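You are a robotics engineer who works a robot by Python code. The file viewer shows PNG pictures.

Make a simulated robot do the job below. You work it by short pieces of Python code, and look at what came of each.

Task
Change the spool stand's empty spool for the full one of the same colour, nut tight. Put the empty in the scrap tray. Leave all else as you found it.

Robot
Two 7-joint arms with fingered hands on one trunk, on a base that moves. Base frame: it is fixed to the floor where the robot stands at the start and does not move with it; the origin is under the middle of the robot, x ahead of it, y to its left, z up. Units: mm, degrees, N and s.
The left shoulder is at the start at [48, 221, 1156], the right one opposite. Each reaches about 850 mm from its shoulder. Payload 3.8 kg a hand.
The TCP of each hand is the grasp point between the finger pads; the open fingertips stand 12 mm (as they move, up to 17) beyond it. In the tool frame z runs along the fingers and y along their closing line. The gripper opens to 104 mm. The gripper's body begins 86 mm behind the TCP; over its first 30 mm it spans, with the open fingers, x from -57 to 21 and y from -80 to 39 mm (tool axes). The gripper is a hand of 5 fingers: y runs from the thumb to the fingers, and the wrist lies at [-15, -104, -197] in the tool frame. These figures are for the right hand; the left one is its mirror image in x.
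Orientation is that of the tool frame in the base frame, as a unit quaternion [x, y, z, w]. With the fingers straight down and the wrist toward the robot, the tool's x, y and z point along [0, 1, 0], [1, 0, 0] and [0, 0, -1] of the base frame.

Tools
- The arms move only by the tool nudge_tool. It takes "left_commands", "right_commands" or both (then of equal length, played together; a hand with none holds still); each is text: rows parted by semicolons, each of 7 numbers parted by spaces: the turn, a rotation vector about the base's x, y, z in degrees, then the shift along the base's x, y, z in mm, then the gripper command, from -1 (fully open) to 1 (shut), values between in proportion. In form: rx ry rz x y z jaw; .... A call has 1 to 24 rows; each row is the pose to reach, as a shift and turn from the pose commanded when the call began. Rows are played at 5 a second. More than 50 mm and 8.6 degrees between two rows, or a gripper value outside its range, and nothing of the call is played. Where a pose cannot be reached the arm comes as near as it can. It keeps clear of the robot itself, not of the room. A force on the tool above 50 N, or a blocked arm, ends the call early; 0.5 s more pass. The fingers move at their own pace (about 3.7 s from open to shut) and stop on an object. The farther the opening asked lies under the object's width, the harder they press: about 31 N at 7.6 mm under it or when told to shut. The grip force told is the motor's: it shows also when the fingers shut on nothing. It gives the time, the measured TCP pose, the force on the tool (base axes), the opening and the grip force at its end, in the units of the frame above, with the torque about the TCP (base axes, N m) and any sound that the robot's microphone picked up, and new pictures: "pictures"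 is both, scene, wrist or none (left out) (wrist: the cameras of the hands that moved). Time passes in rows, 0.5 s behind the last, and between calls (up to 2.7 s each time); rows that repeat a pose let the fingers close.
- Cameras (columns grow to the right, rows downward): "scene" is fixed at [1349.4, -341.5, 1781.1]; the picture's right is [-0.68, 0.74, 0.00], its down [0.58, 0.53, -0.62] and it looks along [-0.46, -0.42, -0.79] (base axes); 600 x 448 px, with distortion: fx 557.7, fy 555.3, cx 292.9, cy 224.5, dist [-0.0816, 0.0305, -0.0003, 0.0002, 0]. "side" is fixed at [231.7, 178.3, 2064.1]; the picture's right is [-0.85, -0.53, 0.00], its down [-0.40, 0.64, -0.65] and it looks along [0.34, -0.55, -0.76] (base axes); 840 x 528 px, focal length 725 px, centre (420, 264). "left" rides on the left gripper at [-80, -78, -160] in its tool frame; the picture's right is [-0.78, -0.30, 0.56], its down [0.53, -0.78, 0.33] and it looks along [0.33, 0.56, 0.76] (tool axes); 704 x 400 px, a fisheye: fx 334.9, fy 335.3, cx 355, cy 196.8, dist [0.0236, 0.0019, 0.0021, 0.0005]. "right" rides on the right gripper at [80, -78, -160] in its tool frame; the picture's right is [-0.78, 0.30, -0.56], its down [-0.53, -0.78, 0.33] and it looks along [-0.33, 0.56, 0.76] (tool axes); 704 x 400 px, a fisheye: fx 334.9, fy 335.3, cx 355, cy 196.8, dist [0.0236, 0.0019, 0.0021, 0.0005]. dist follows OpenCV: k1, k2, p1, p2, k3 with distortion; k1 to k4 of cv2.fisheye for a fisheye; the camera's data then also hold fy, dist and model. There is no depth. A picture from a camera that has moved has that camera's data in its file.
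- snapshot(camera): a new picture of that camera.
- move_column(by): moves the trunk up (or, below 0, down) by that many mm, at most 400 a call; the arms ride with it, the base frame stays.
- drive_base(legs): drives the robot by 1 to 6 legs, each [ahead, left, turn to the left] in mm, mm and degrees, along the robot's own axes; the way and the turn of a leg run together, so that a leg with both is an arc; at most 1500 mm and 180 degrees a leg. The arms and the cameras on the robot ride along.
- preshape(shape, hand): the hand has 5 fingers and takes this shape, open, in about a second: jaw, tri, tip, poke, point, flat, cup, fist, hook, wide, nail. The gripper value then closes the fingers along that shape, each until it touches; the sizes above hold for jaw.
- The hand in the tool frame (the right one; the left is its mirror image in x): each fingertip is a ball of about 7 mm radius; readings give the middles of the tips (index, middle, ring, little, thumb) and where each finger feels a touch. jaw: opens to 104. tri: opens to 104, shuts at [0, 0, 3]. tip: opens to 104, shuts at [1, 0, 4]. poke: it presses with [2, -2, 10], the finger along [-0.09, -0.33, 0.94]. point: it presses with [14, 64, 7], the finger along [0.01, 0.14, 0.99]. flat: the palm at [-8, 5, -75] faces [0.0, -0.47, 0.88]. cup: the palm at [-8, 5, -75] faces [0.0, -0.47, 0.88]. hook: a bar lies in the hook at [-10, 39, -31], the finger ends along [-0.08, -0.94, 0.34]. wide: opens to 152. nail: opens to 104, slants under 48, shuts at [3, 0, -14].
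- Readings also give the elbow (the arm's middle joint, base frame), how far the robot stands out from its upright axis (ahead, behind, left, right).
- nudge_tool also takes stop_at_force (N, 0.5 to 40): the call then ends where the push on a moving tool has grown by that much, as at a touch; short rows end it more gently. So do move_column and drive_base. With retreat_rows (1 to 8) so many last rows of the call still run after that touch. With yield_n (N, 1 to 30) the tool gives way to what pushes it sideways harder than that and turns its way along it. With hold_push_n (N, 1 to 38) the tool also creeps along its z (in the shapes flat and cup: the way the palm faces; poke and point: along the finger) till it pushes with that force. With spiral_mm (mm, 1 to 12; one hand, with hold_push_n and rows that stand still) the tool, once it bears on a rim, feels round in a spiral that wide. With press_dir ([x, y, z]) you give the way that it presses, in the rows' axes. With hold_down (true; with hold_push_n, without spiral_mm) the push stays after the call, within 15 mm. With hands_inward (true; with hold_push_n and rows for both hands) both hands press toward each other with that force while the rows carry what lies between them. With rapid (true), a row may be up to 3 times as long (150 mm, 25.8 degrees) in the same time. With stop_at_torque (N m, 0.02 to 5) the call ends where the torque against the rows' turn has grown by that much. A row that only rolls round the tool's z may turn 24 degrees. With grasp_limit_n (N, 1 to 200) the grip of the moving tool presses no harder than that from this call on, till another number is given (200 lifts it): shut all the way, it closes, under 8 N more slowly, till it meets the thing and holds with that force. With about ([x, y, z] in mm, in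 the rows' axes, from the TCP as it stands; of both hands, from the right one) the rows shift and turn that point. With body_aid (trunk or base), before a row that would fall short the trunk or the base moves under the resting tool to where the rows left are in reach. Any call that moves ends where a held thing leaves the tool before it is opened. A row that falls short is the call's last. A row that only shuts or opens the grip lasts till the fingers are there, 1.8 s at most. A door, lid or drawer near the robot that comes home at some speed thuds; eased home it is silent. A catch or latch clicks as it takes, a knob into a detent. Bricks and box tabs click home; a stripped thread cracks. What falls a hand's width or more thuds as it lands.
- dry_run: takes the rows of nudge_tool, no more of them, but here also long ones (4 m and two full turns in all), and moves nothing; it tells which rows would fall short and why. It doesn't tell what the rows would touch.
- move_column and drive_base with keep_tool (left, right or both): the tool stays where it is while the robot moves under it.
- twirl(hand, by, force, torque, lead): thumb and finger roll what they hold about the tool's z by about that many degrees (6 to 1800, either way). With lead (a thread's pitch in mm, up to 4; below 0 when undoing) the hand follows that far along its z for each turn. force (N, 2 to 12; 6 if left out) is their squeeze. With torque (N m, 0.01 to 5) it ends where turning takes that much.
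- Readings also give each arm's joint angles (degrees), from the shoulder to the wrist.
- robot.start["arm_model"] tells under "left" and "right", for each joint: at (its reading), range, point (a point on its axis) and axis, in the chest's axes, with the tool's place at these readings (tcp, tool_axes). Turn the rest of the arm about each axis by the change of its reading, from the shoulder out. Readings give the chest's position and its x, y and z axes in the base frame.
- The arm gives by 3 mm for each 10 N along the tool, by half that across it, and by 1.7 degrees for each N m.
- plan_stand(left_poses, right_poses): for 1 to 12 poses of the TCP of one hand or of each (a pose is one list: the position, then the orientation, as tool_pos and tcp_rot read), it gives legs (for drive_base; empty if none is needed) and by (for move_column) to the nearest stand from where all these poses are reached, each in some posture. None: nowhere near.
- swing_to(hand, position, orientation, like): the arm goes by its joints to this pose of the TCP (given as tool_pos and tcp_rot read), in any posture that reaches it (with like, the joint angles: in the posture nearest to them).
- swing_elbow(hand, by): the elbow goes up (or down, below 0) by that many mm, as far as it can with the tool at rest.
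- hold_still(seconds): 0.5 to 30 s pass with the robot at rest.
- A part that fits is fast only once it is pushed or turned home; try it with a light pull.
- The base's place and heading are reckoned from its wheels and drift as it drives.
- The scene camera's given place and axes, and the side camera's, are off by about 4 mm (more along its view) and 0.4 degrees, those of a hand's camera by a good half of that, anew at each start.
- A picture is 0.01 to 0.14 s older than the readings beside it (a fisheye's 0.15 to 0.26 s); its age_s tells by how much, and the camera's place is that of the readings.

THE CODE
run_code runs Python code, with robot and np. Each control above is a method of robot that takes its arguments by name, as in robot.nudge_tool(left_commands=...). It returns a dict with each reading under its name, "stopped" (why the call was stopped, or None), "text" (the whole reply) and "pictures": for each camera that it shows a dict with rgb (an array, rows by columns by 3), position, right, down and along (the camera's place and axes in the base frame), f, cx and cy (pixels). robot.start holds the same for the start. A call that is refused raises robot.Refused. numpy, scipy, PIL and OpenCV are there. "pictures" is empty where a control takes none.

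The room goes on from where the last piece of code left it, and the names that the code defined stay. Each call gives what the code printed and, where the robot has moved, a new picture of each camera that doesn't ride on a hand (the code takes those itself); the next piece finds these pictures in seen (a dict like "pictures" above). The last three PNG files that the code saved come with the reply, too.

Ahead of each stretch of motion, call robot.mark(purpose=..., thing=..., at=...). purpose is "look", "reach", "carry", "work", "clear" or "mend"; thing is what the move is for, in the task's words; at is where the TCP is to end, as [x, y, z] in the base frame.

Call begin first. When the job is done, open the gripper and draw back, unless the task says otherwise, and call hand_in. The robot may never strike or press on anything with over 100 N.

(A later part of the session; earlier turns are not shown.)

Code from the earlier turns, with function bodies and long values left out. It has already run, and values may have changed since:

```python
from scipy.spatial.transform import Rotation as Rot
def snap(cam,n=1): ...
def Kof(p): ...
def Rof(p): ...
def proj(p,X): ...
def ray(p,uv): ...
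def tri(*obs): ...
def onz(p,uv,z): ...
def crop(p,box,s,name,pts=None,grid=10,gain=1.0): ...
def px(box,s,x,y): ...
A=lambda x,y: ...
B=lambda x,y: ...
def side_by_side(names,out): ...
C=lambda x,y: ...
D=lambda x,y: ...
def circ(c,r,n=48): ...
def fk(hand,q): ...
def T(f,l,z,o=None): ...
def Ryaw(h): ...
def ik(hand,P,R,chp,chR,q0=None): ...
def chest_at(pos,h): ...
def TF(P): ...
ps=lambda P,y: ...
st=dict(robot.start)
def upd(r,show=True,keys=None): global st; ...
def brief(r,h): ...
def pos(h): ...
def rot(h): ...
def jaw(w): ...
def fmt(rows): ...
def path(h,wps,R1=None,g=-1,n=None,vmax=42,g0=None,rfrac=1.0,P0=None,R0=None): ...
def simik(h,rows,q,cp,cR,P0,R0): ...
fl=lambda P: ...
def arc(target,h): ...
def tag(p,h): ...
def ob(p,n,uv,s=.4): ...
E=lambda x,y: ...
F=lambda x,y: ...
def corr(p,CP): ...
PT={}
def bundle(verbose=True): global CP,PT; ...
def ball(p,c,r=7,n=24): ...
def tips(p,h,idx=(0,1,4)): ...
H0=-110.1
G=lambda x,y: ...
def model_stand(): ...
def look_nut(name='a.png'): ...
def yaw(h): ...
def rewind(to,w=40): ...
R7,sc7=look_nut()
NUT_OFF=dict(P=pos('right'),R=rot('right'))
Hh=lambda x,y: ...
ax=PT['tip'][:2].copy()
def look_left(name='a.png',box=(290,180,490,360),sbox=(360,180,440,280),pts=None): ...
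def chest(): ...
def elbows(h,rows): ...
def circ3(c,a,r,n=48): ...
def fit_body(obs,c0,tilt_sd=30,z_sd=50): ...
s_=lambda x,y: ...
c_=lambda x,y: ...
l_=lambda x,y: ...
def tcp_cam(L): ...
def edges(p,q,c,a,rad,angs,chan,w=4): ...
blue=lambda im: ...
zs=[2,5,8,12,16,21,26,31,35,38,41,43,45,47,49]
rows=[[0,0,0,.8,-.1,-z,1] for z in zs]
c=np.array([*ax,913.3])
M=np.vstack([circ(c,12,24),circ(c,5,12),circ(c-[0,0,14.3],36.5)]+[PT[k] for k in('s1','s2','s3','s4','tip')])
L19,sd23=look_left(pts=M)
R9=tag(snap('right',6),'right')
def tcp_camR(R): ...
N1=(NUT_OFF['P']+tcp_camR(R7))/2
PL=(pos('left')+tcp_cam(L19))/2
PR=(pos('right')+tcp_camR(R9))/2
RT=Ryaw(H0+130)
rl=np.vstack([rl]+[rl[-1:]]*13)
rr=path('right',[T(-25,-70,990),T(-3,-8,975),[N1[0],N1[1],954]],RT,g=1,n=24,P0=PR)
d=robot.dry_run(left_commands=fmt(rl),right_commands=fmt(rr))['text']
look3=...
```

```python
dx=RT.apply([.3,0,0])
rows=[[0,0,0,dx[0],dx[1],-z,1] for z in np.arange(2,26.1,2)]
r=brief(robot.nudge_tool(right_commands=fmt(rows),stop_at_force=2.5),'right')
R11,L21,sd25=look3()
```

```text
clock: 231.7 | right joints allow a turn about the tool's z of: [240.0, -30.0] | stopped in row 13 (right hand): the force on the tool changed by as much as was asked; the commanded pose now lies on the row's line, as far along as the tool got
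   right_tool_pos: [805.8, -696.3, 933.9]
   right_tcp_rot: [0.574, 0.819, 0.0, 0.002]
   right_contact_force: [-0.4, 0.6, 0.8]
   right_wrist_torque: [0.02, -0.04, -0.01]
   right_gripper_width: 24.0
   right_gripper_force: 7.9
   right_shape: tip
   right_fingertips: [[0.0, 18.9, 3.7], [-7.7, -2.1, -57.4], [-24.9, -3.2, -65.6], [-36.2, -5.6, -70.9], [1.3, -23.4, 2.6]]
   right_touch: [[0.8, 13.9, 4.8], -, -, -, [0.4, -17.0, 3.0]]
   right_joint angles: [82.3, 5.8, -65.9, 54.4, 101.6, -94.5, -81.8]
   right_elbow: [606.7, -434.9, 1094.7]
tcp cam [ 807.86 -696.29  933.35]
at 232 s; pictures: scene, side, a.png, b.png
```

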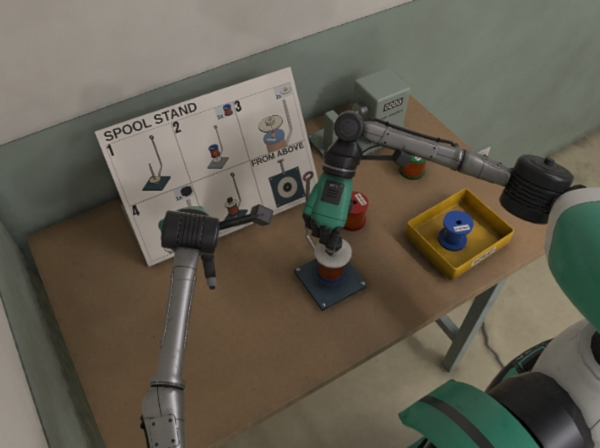

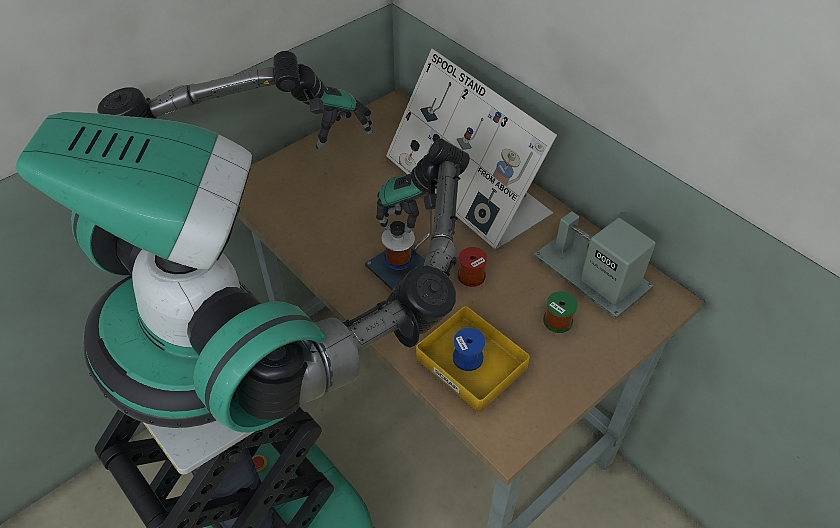

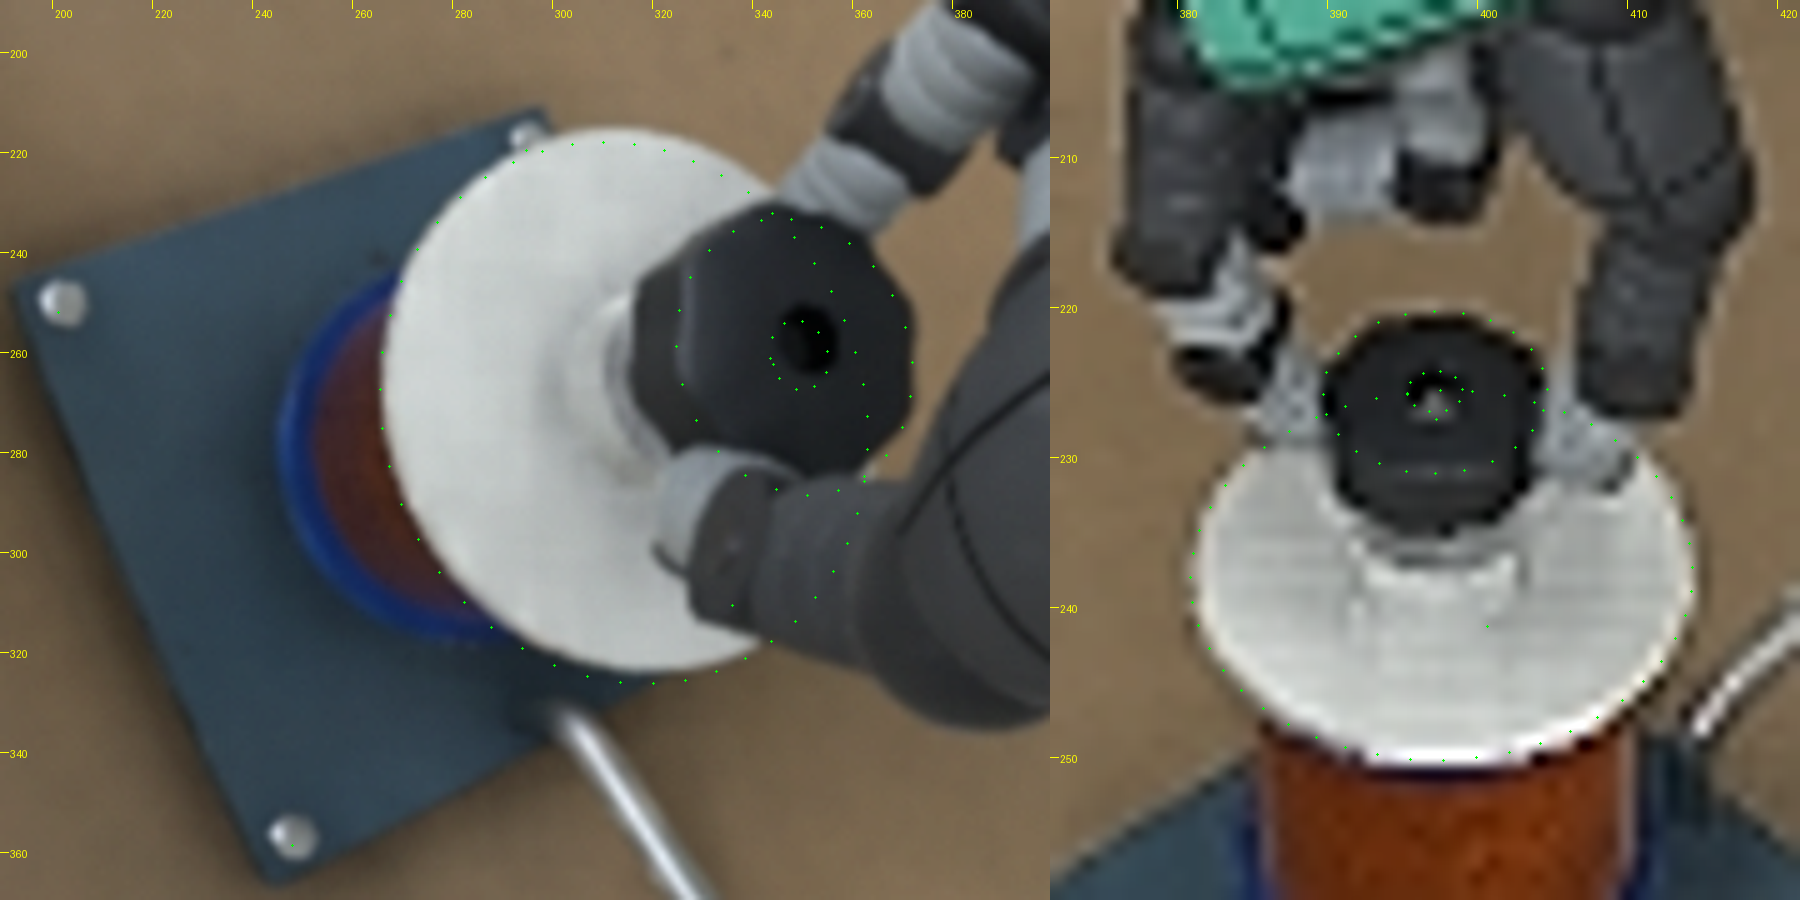

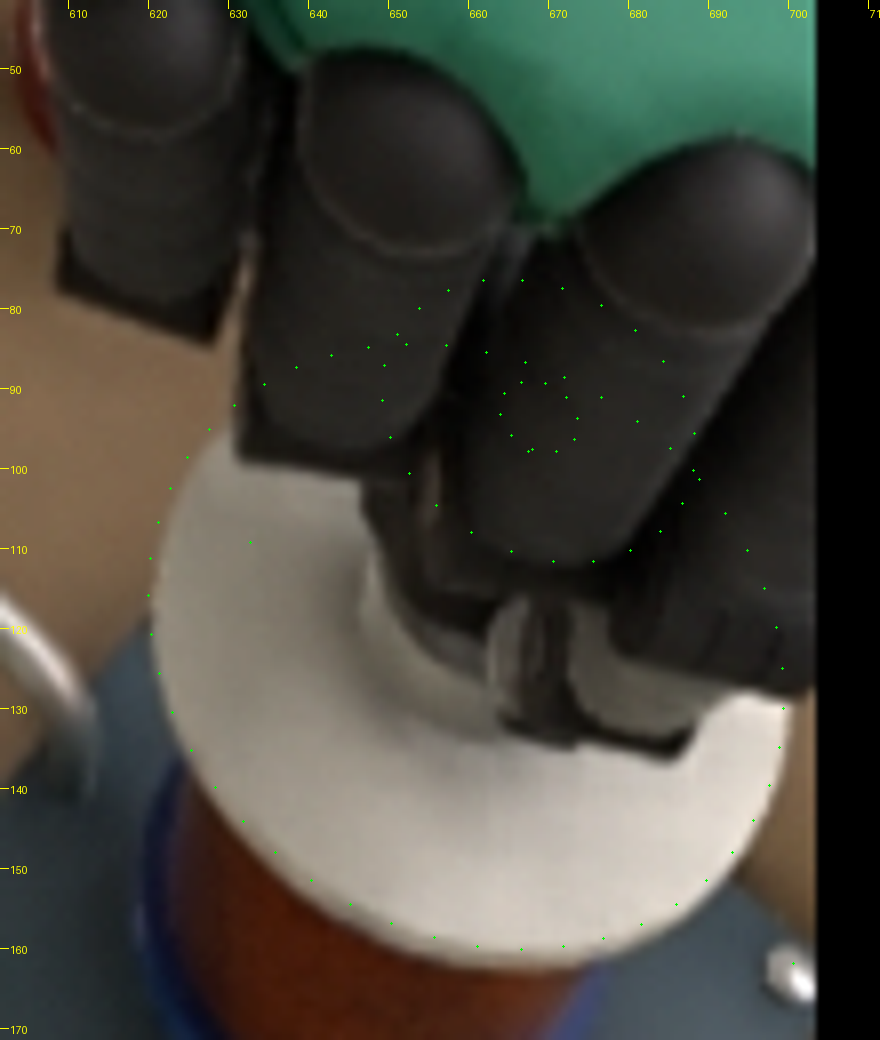

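```python
robot.mark(purpose='work',thing='nut',at=fl([N1[0],N1[1],928]))
ab=rot('right').apply([0,-1.2,0])
rows=[[0,0,-a_,0,0,0,1] for a_ in (5,14,26,40,55,70,85,100,113,123,129,131)]
try:
    r=robot.nudge_tool(right_commands=fmt(rows),hold_push_n=2.5,stop_at_torque=0.2,about=fl(ab))
except robot.Refused as e:
    print(e); r=robot.nudge_tool(right_commands=fmt(rows),hold_push_n=2.5,about=fl(ab))
brief(r,'right'); print(yaw('right'))
R12,L22,sd26=look3()
```

```text
clock: 234.6 | right joints allow a turn about the tool's z of: [100.0, -160.0]
   right_tool_pos: [804.7, -697.4, 932.1]
   right_tcp_rot: [0.983, -0.184, -0.001, 0.001]
   right_contact_force: [-1.9, 1.1, 0.9]
   right_wrist_torque: [-0.03, 0.02, 0.02]
   right_gripper_width: 26.3
   right_gripper_force: 7.6
   right_shape: tip
   right_fingertips: [[0.0, 18.9, 3.7], [-7.7, -2.1, -57.4], [-24.9, -3.2, -65.6], [-36.2, -5.6, -70.9], [-1.3, -22.2, 3.6]]
   right_touch: [[0.3, 13.6, 4.5], -, -, -, [-1.4, -16.7, 2.5]]
   right_joint angles: [74.6, 14.9, -71.6, 99.7, 33.0, -96.0, 73.2]
   right_elbow: [570.0, -404.2, 1057.5]
-1.1040097676080052
tcp cam [ 804.59 -696.56  932.61]
at 235 s; pictures: scene, side, a.png, b.png
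```

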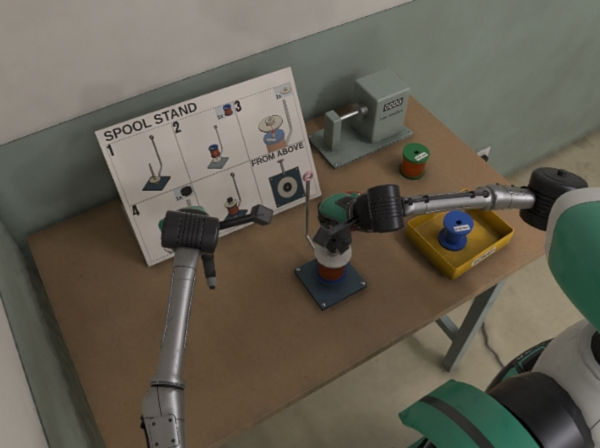

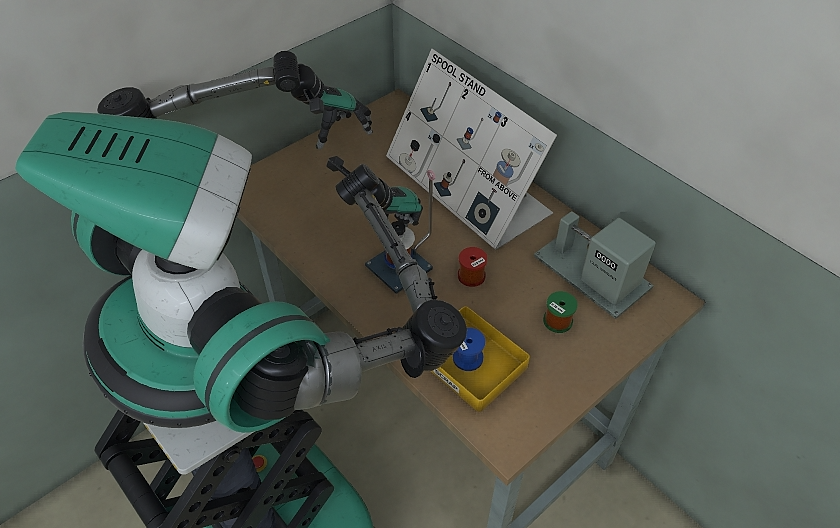

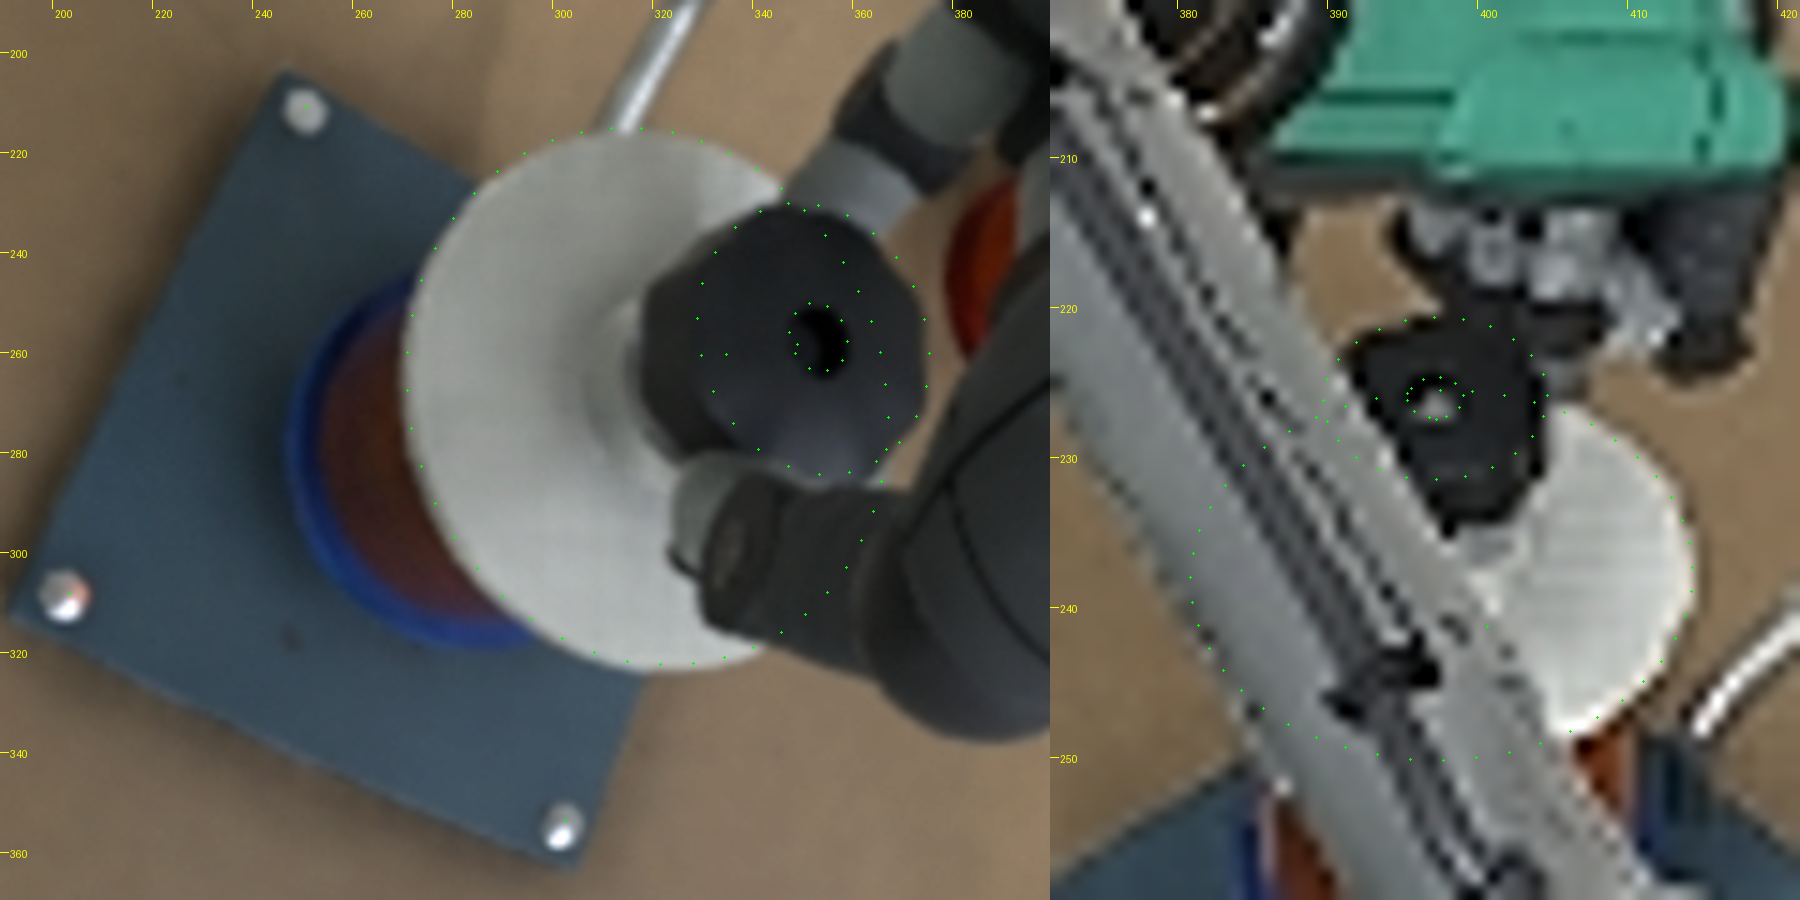

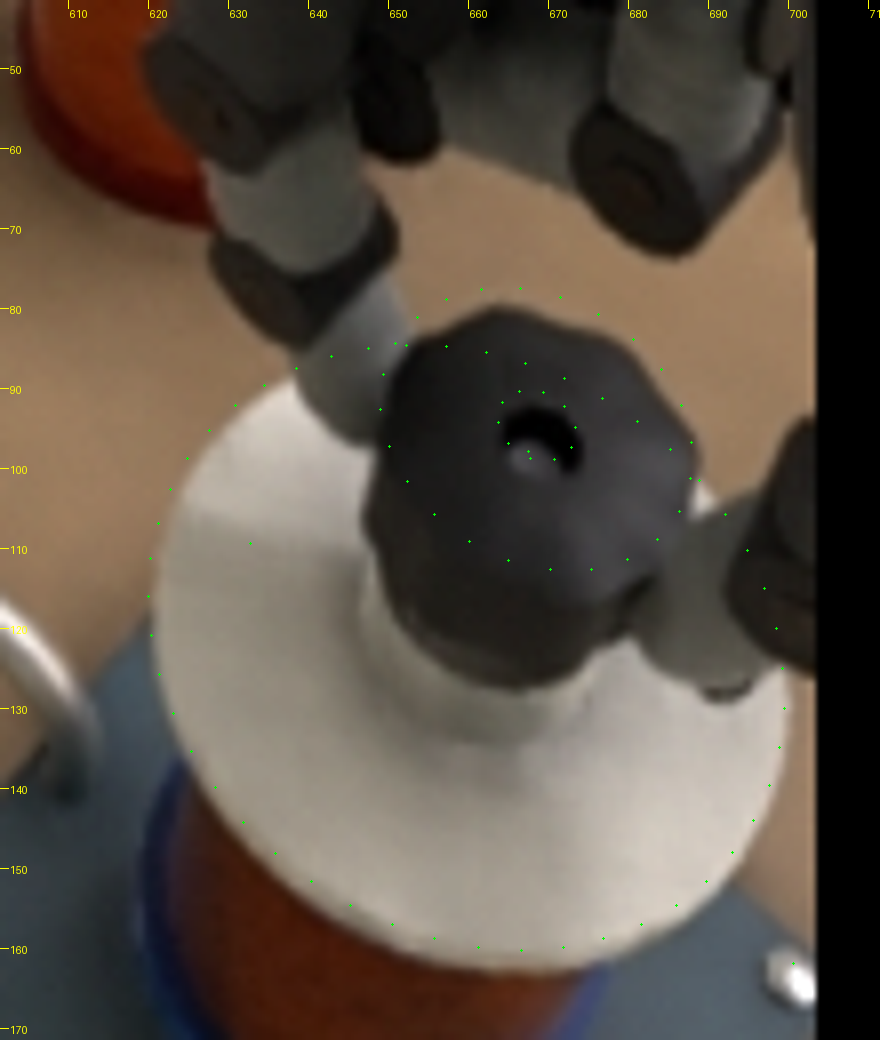

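```python
def prof(d,step=20):
    n=int(np.ceil(abs(d)/step))+2; t=np.arange(n)+.5; v=np.minimum(1,np.minimum(t,n-t)/2); return d*np.cumsum(v)/v.sum()
def extras(r): return [l for l in r['text'].split('\n') if not l.startswith(('left','right','trunk travel','stands out','chest','robot x'))]
def line(tag_,r):
    upd(r,False); print(tag_,pos('right'),'yaw',round(yaw('right'),1),'F',st['right_contact_force'],'T',st['right_wrist_torque'],'w',st['right_gripper_width'],st['right_gripper_force'],'elb',st['right_elbow'][2],extras(r))
def regrip(back,shift=(0,0,0),grip=8):
    rows=[[0,0,0,0,0,0,jaw(40)]]+[[0,0,a_,*(np.array(shift)*a_/back),jaw(40)] for a_ in prof(back)]
    rows.append([*rows[-1][:6],1])
    r=robot.nudge_tool(right_commands=fmt(rows),grasp_limit_n=grip); line('regrip',r); return r
def stroke(d,tq=.12):
    r=robot.nudge_tool(right_commands=fmt([[0,0,-a_,0,0,0,1] for a_ in prof(d,18)]),hold_push_n=2,stop_at_torque=tq); line('stroke',r); return r
print(robot.dry_run(right_commands=fmt([[0,0,a_,0,0,0,1] for a_ in prof(135)]+[[0,0,135-a_,0,0,0,1] for a_ in prof(180,18)]))['text'].split('\n')[0])
TOT=131
r=regrip(135,(-.3,.7,.6))
if r['stopped'] is None and st['right_gripper_force']>5:
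    y0=yaw('right'); r=stroke(180); TOT+=(y0-yaw('right'))%360
R13,L23,sd27=look3(); print(TOT)
```

```text
every row is in reach
regrip [ 805.2 -697.5  932.7] yaw 133.8 F [0.9, -0.6, -0.1] T [0.02, -0.02, 0.0] w 26.4 8.7 elb 1092.5 ['clock: 239.4']
stroke [ 804.  -696.4  929.5] yaw -46.2 F [-1.9, 3.7, 1.6] T [0.02, 0.0, 0.01] w 27.5 8.0 elb 1090.0 ['clock: 242.2']
tcp cam [ 803.71 -695.23  931.81]
311.00037388947305
at 242 s; pictures: scene, side, a.png, b.png
```

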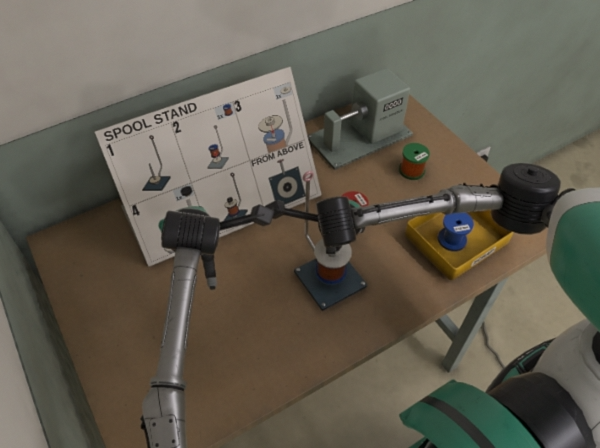

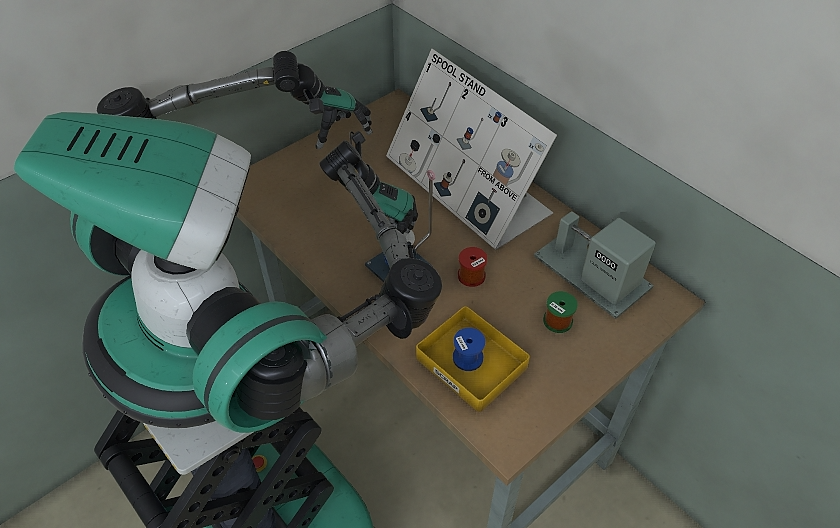

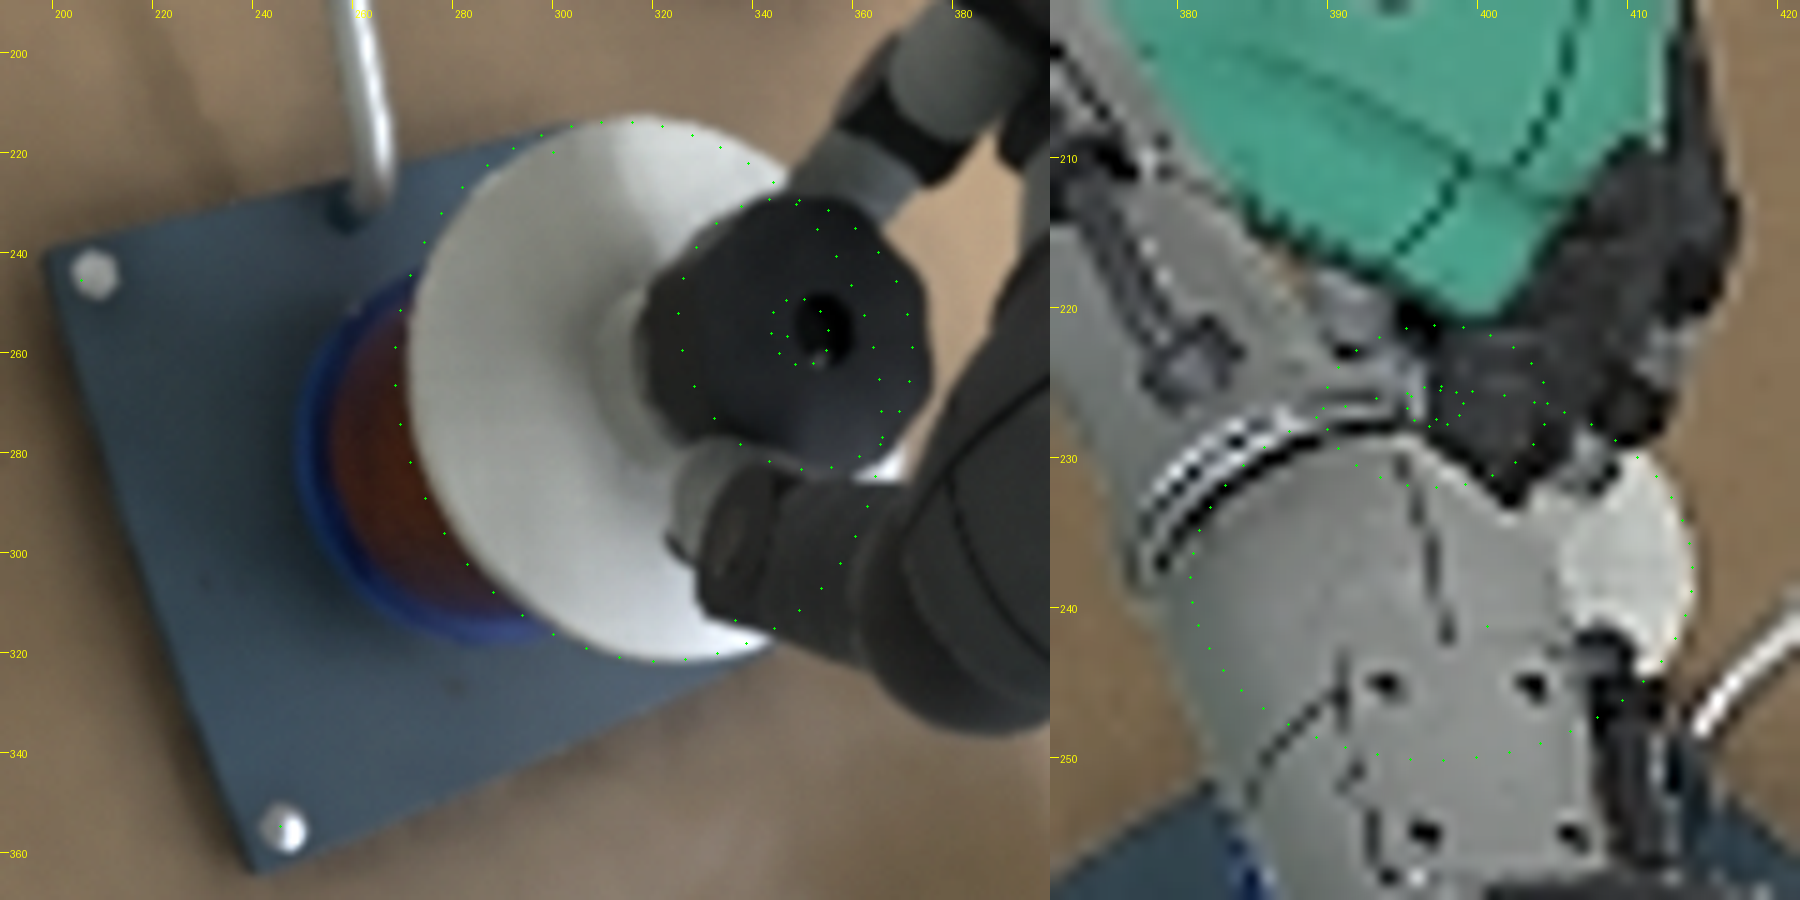

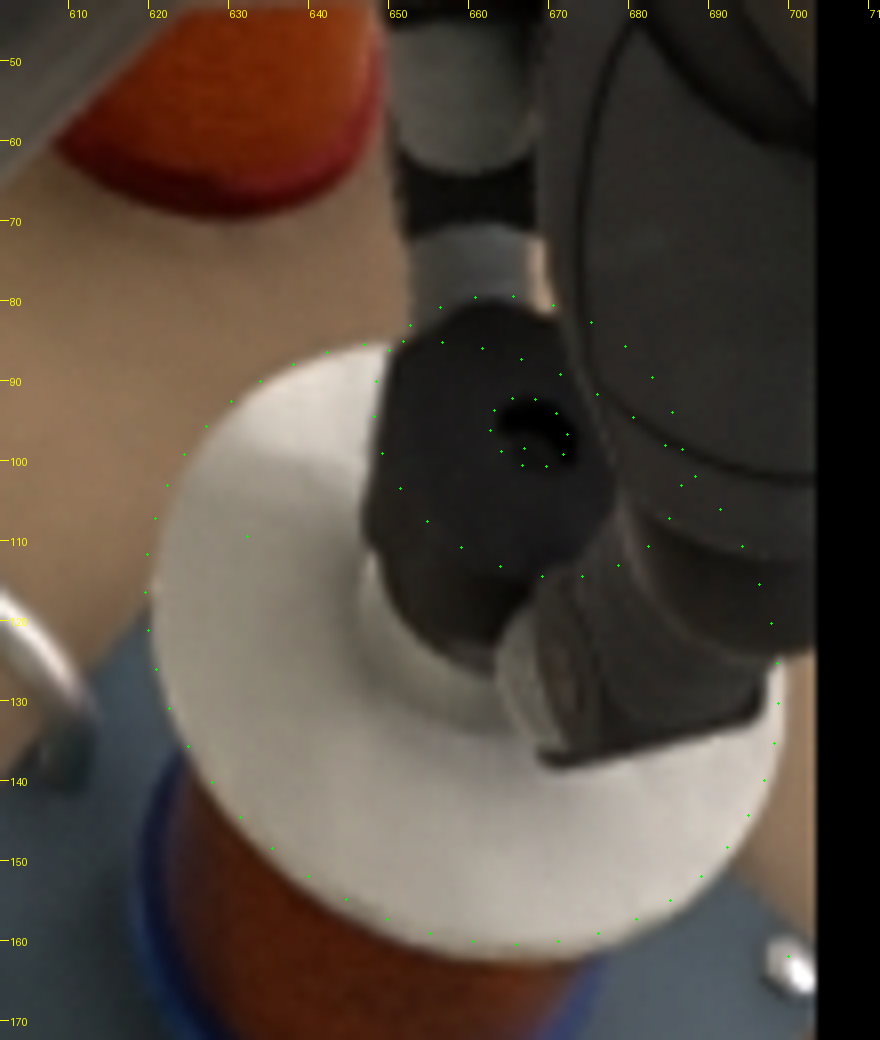

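```python
def cyc(n):
    global TOT
    for i in range(n):
        F=np.array(st['right_contact_force']); zc=(pos('right')[2]+tcp_camR(tag(snap('right'),'right'))[2])/2
        dz=np.clip(.6*(931.8-1.25*(TOT-311)/360-zc)+.5,-.5,1.5)
        sh=(*np.clip(F[:2]*.15,-.6,.6),dz)
        r=regrip(180,sh)
        if r['stopped'] or st['right_gripper_force']<5: return False
        y0=yaw('right'); r=stroke(180); TOT+=(y0-yaw('right')+10)%360-10
        if r['stopped'] or np.linalg.norm(st['right_contact_force'][:2])>9: return False
    return True
print(cyc(3),TOT)
R14,L24,sd28=look3()
```

```text
regrip [ 804.1 -696.4  929.7] yaw 134.2 F [0.7, -1.0, 0.6] T [0.01, -0.03, -0.01] w 25.9 7.5 elb 1114.6 ['clock: 247.8']
stroke [ 804.  -694.8  929.3] yaw -45.8 F [0.2, 2.1, 2.6] T [0.01, 0.01, 0.04] w 27.0 8.0 elb 1094.4 ['clock: 250.7']
regrip [ 804.9 -695.1  930.1] yaw 134.1 F [2.4, 0.1, 0.6] T [0.01, -0.04, -0.02] w 25.6 7.9 elb 1114.3 ['clock: 255.9']
stroke [ 802.8 -696.2  928.8] yaw -46.3 F [-2.6, -2.1, 2.2] T [-0.03, 0.03, 0.02] w 25.4 8.0 elb 1103.0 ['clock: 258.7']
regrip [ 805.  -696.6  928.5] yaw 133.8 F [1.0, 0.7, -0.4] T [-0.03, 0.0, 0.02] w 23.2 7.8 elb 1119.1 ['clock: 263.9']
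stroke [ 803.5 -696.1  927.5] yaw -46.2 F [0.4, -0.6, 3.1] T [-0.01, -0.01, 0.02] w 23.2 7.6 elb 1104.8 ['clock: 266.6']
True 851.4132204913685
tcp cam [ 804.01 -695.9   927.76]
at 267 s; pictures: scene, side, a.png, b.png
```

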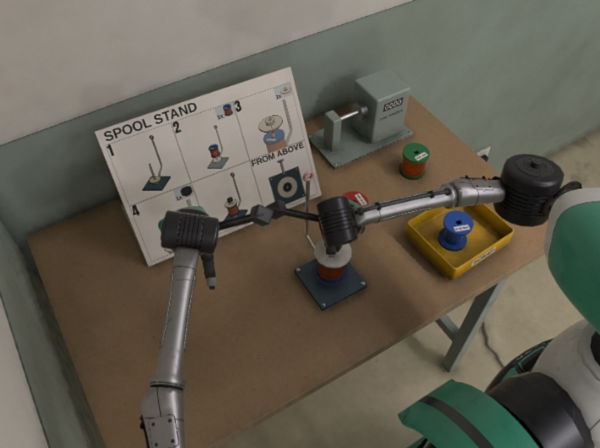

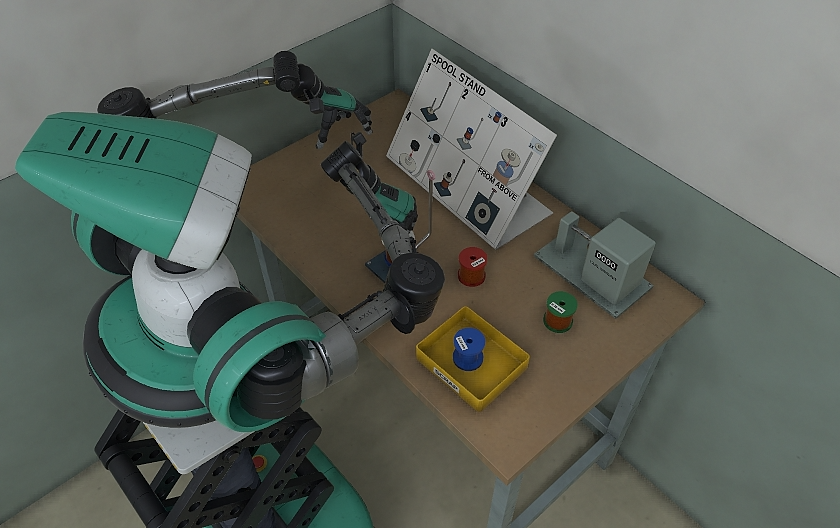

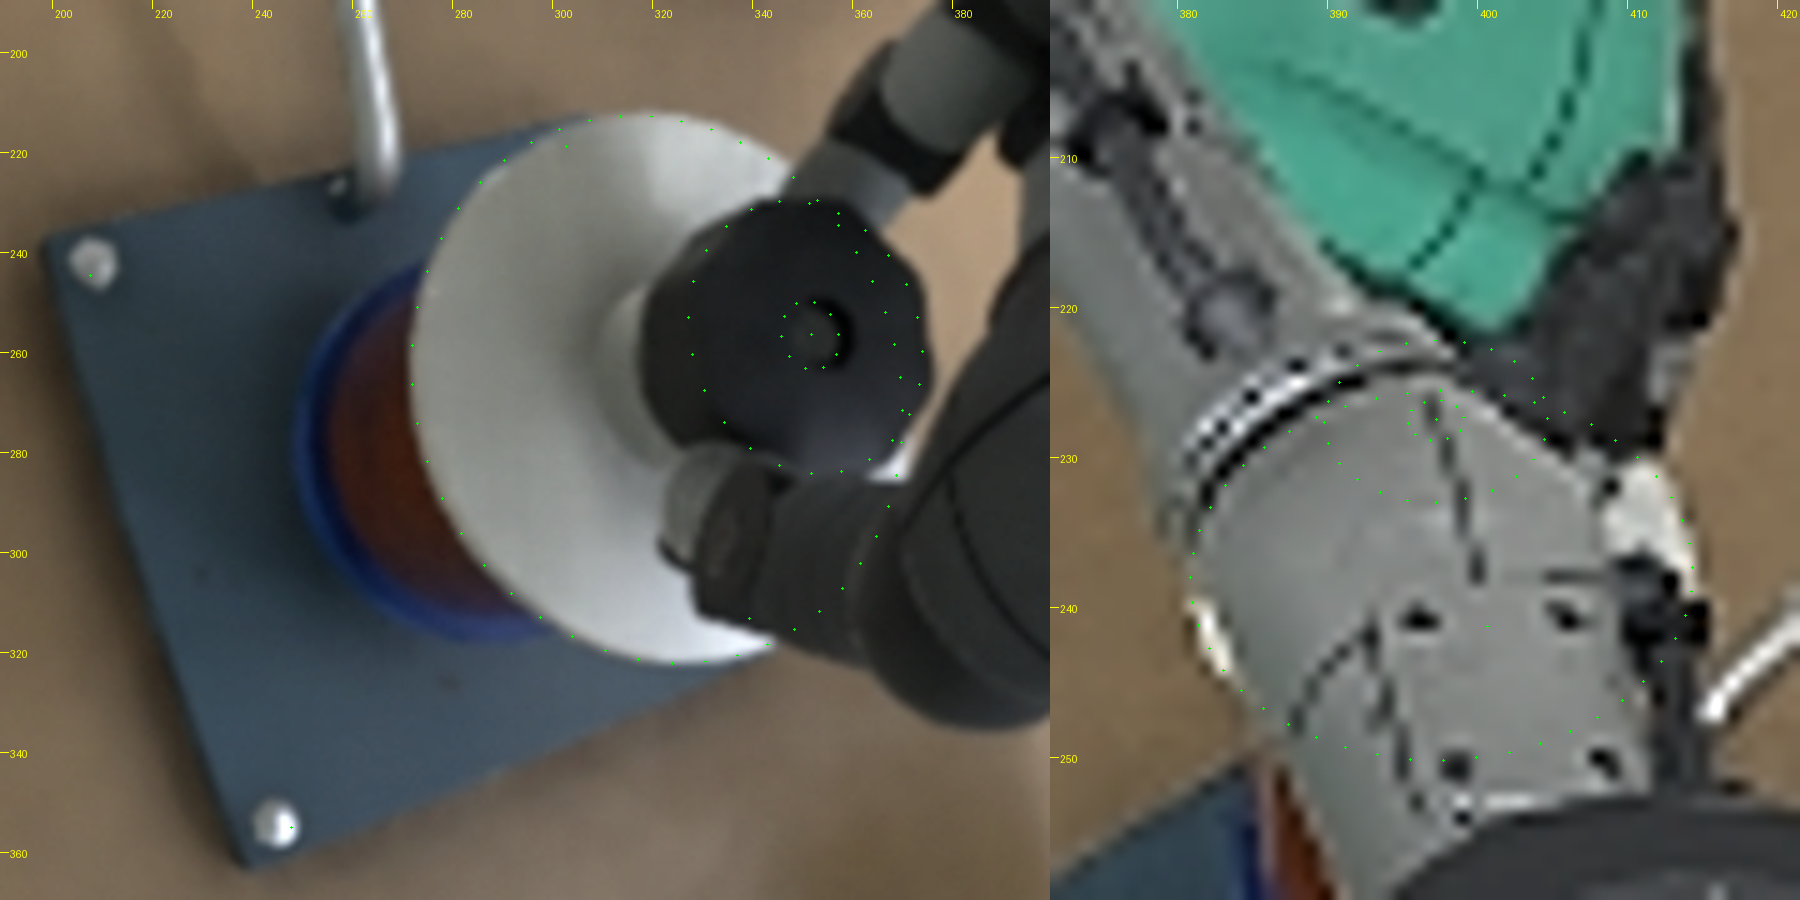

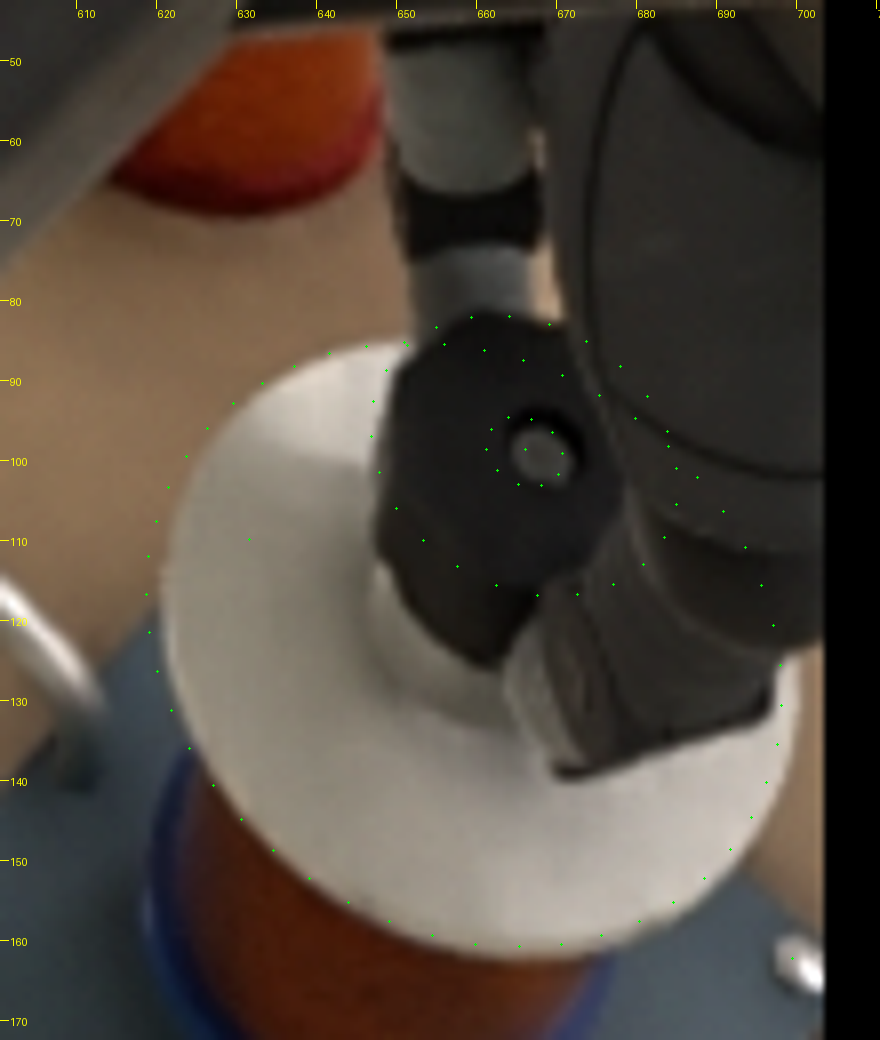

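```python
regrip.__defaults__=((0,0,0),14)
print(cyc(4),TOT)
R15,L25,sd29=look3()
```

```text
regrip [ 804.  -695.3  927.1] yaw 133.9 F [1.5, 0.0, 0.5] T [0.0, -0.04, 0.04] w 24.9 13.8 elb 1118.1 ['clock: 272.0']
stroke [ 803.3 -696.7  927.2] yaw -46.1 F [2.3, -0.4, 3.3] T [0.03, -0.02, 0.03] w 24.3 14.7 elb 1109.8 ['clock: 275.0']
regrip [ 803.2 -696.5  927.3] yaw 133.9 F [1.9, -0.5, -0.3] T [0.01, -0.04, 0.05] w 24.4 14.7 elb 1114.1 ['clock: 280.1']
stroke [ 804.3 -697.5  927.3] yaw -46.2 F [2.7, -1.7, 3.5] T [-0.03, -0.03, 0.03] w 23.7 13.6 elb 1097.0 ['clock: 283.0']
regrip [ 805.1 -696.4  927.1] yaw 133.8 F [1.8, 2.1, 1.2] T [0.01, -0.06, 0.04] w 21.0 13.9 elb 1118.1 ['clock: 288.2']
stroke [ 804.3 -695.8  924.8] yaw -46.2 F [0.9, 2.0, 3.0] T [-0.01, -0.04, 0.02] w 22.2 13.3 elb 1111.2 ['clock: 291.2']
regrip [ 804.5 -696.7  925.3] yaw 134.0 F [2.6, 0.9, 0.0] T [-0.02, -0.05, -0.01] w 23.5 14.4 elb 1118.6 ['clock: 296.2']
stroke [ 803.3 -696.8  925. ] yaw -8.3 F [-1.3, -0.9, 1.7] T [0.02, 0.01, 0.19] w 21.4 14.1 elb 1113.5 ['clock: 298.8', 'stopped in row 11 (right hand): the torque grew by the amount asked; the commanded pose is now the measured one']
False 1533.872826936762
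tcp cam [ 803.32 -696.75  924.26]
at 299 s; pictures: scene, side, a.png, b.png
```

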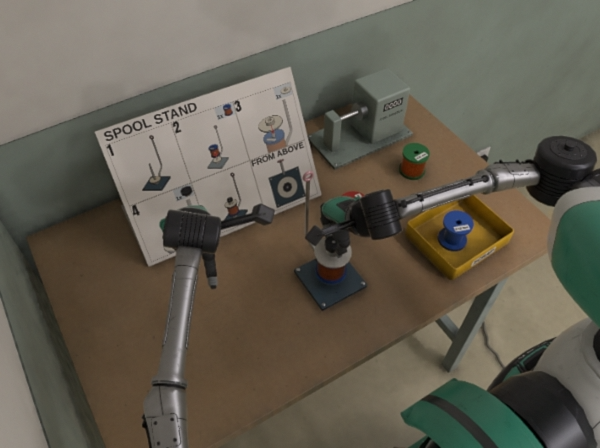

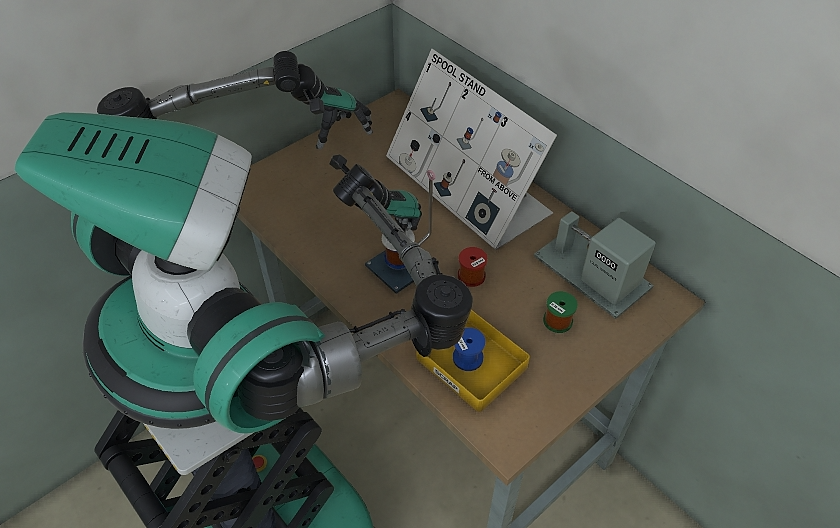

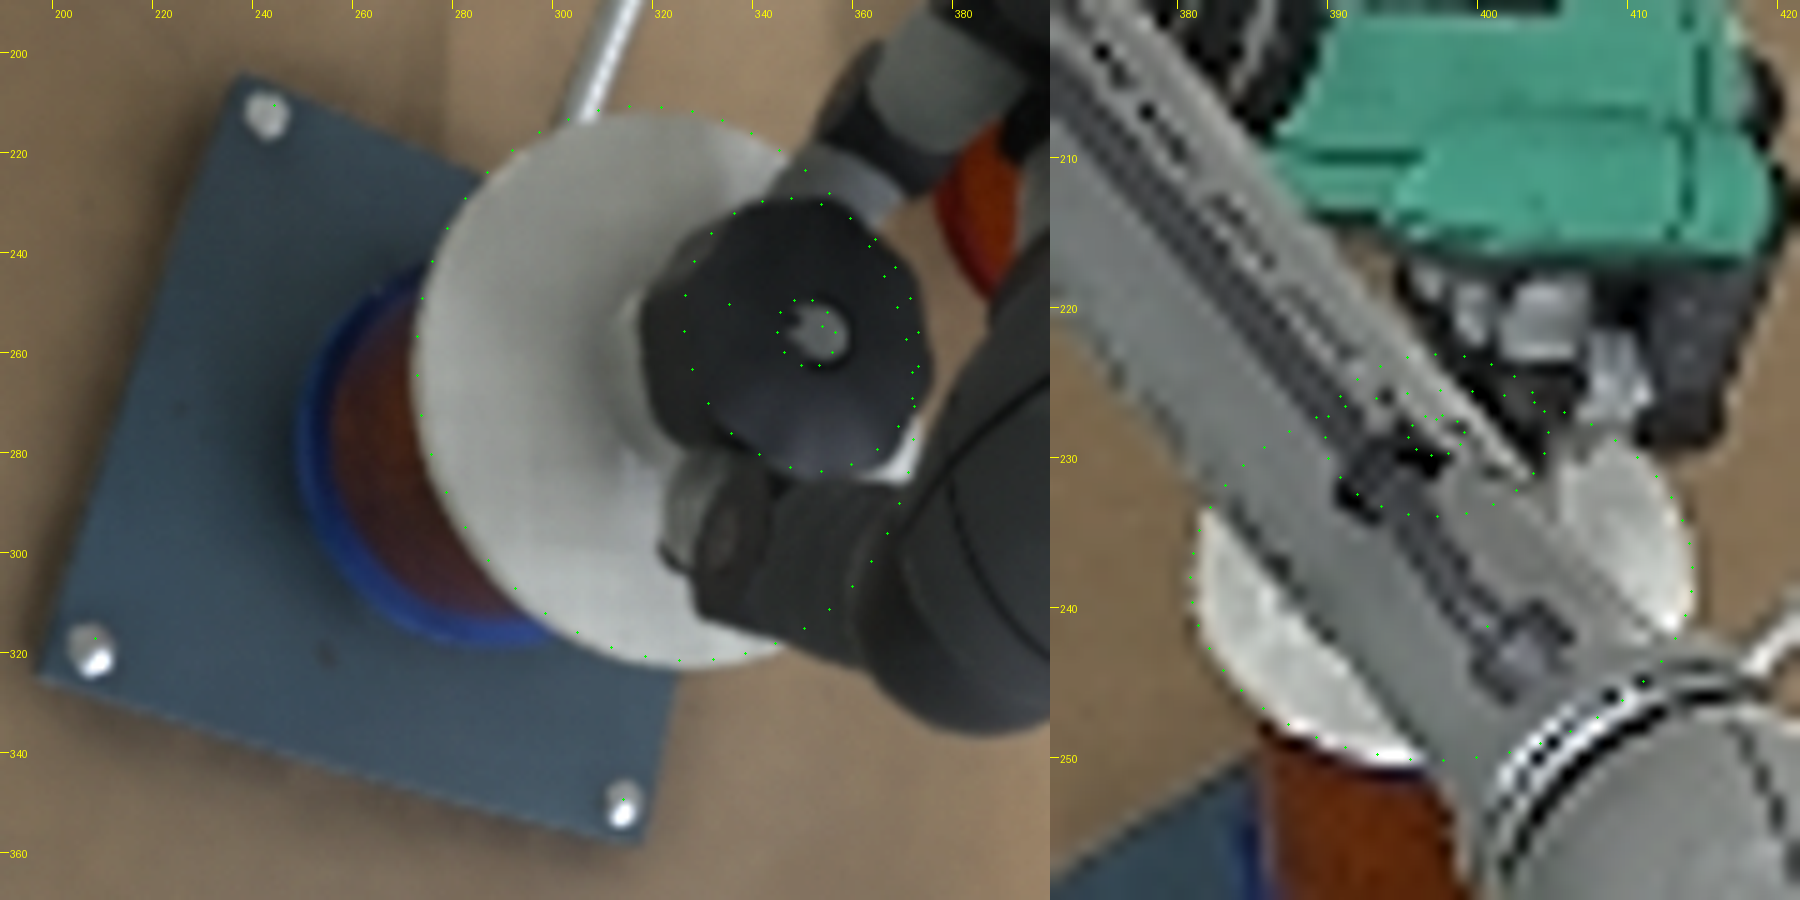

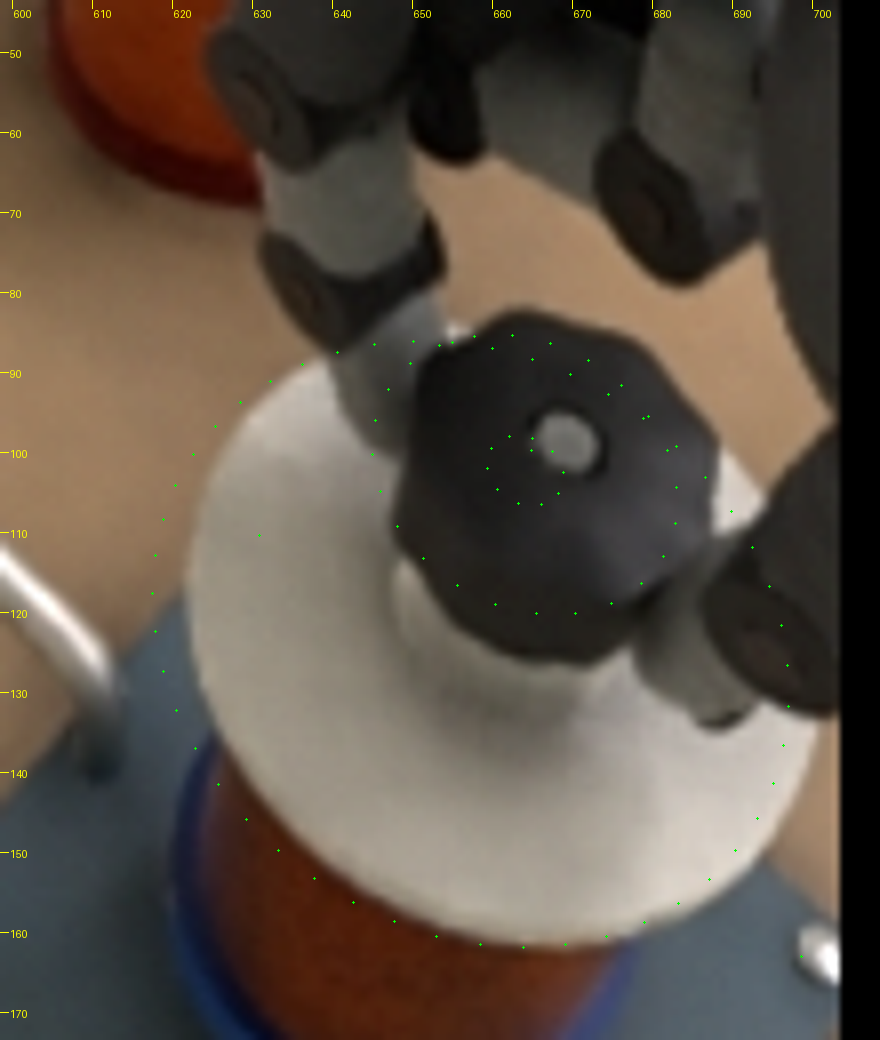

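```python
rows=[[0,0,0,0,0,0,1]]+[[0,0,-a_,0,0,0,1] for a_ in np.arange(2,38.1,2)]
y0=yaw('right'); r=robot.nudge_tool(right_commands=fmt(rows),grasp_limit_n=30,stop_at_torque=0.35); brief(r,'right'); print(yaw('right')); TOT+=y0-yaw('right')
R16,L26,sd30=look3()
```

```text
clock: 304.1 | right joints allow a turn about the tool's z of: [80.0, -190.0] | stopped in row 14 (right hand): the torque grew by the amount asked; the commanded pose is now the measured one
   right_tool_pos: [804.1, -696.5, 924.4]
   right_tcp_rot: [0.905, -0.425, 0.005, 0.001]
   right_contact_force: [-1.5, 0.9, 1.1]
   right_wrist_torque: [-0.03, -0.02, 0.49]
   right_gripper_width: 18.0
   right_gripper_force: 30.4
   right_shape: tip
   right_fingertips: [[-0.5, 17.8, 4.0], [-8.3, -1.6, -58.3], [-25.0, -6.1, -65.1], [-37.0, -5.3, -70.3], [-1.0, -21.4, 3.2]]
   right_touch: [[-0.9, 15.0, 3.9], -, -, -, [-0.4, -16.7, 2.9]]
   right_joint angles: [86.9, 7.7, -85.1, 89.7, 44.0, -105.3, 106.1]
   right_elbow: [600.5, -435.4, 1111.5]
-30.210052380592572
tcp cam [ 804.13 -695.75  924.02]
at 304 s; pictures: scene, side, a.png, b.png
```

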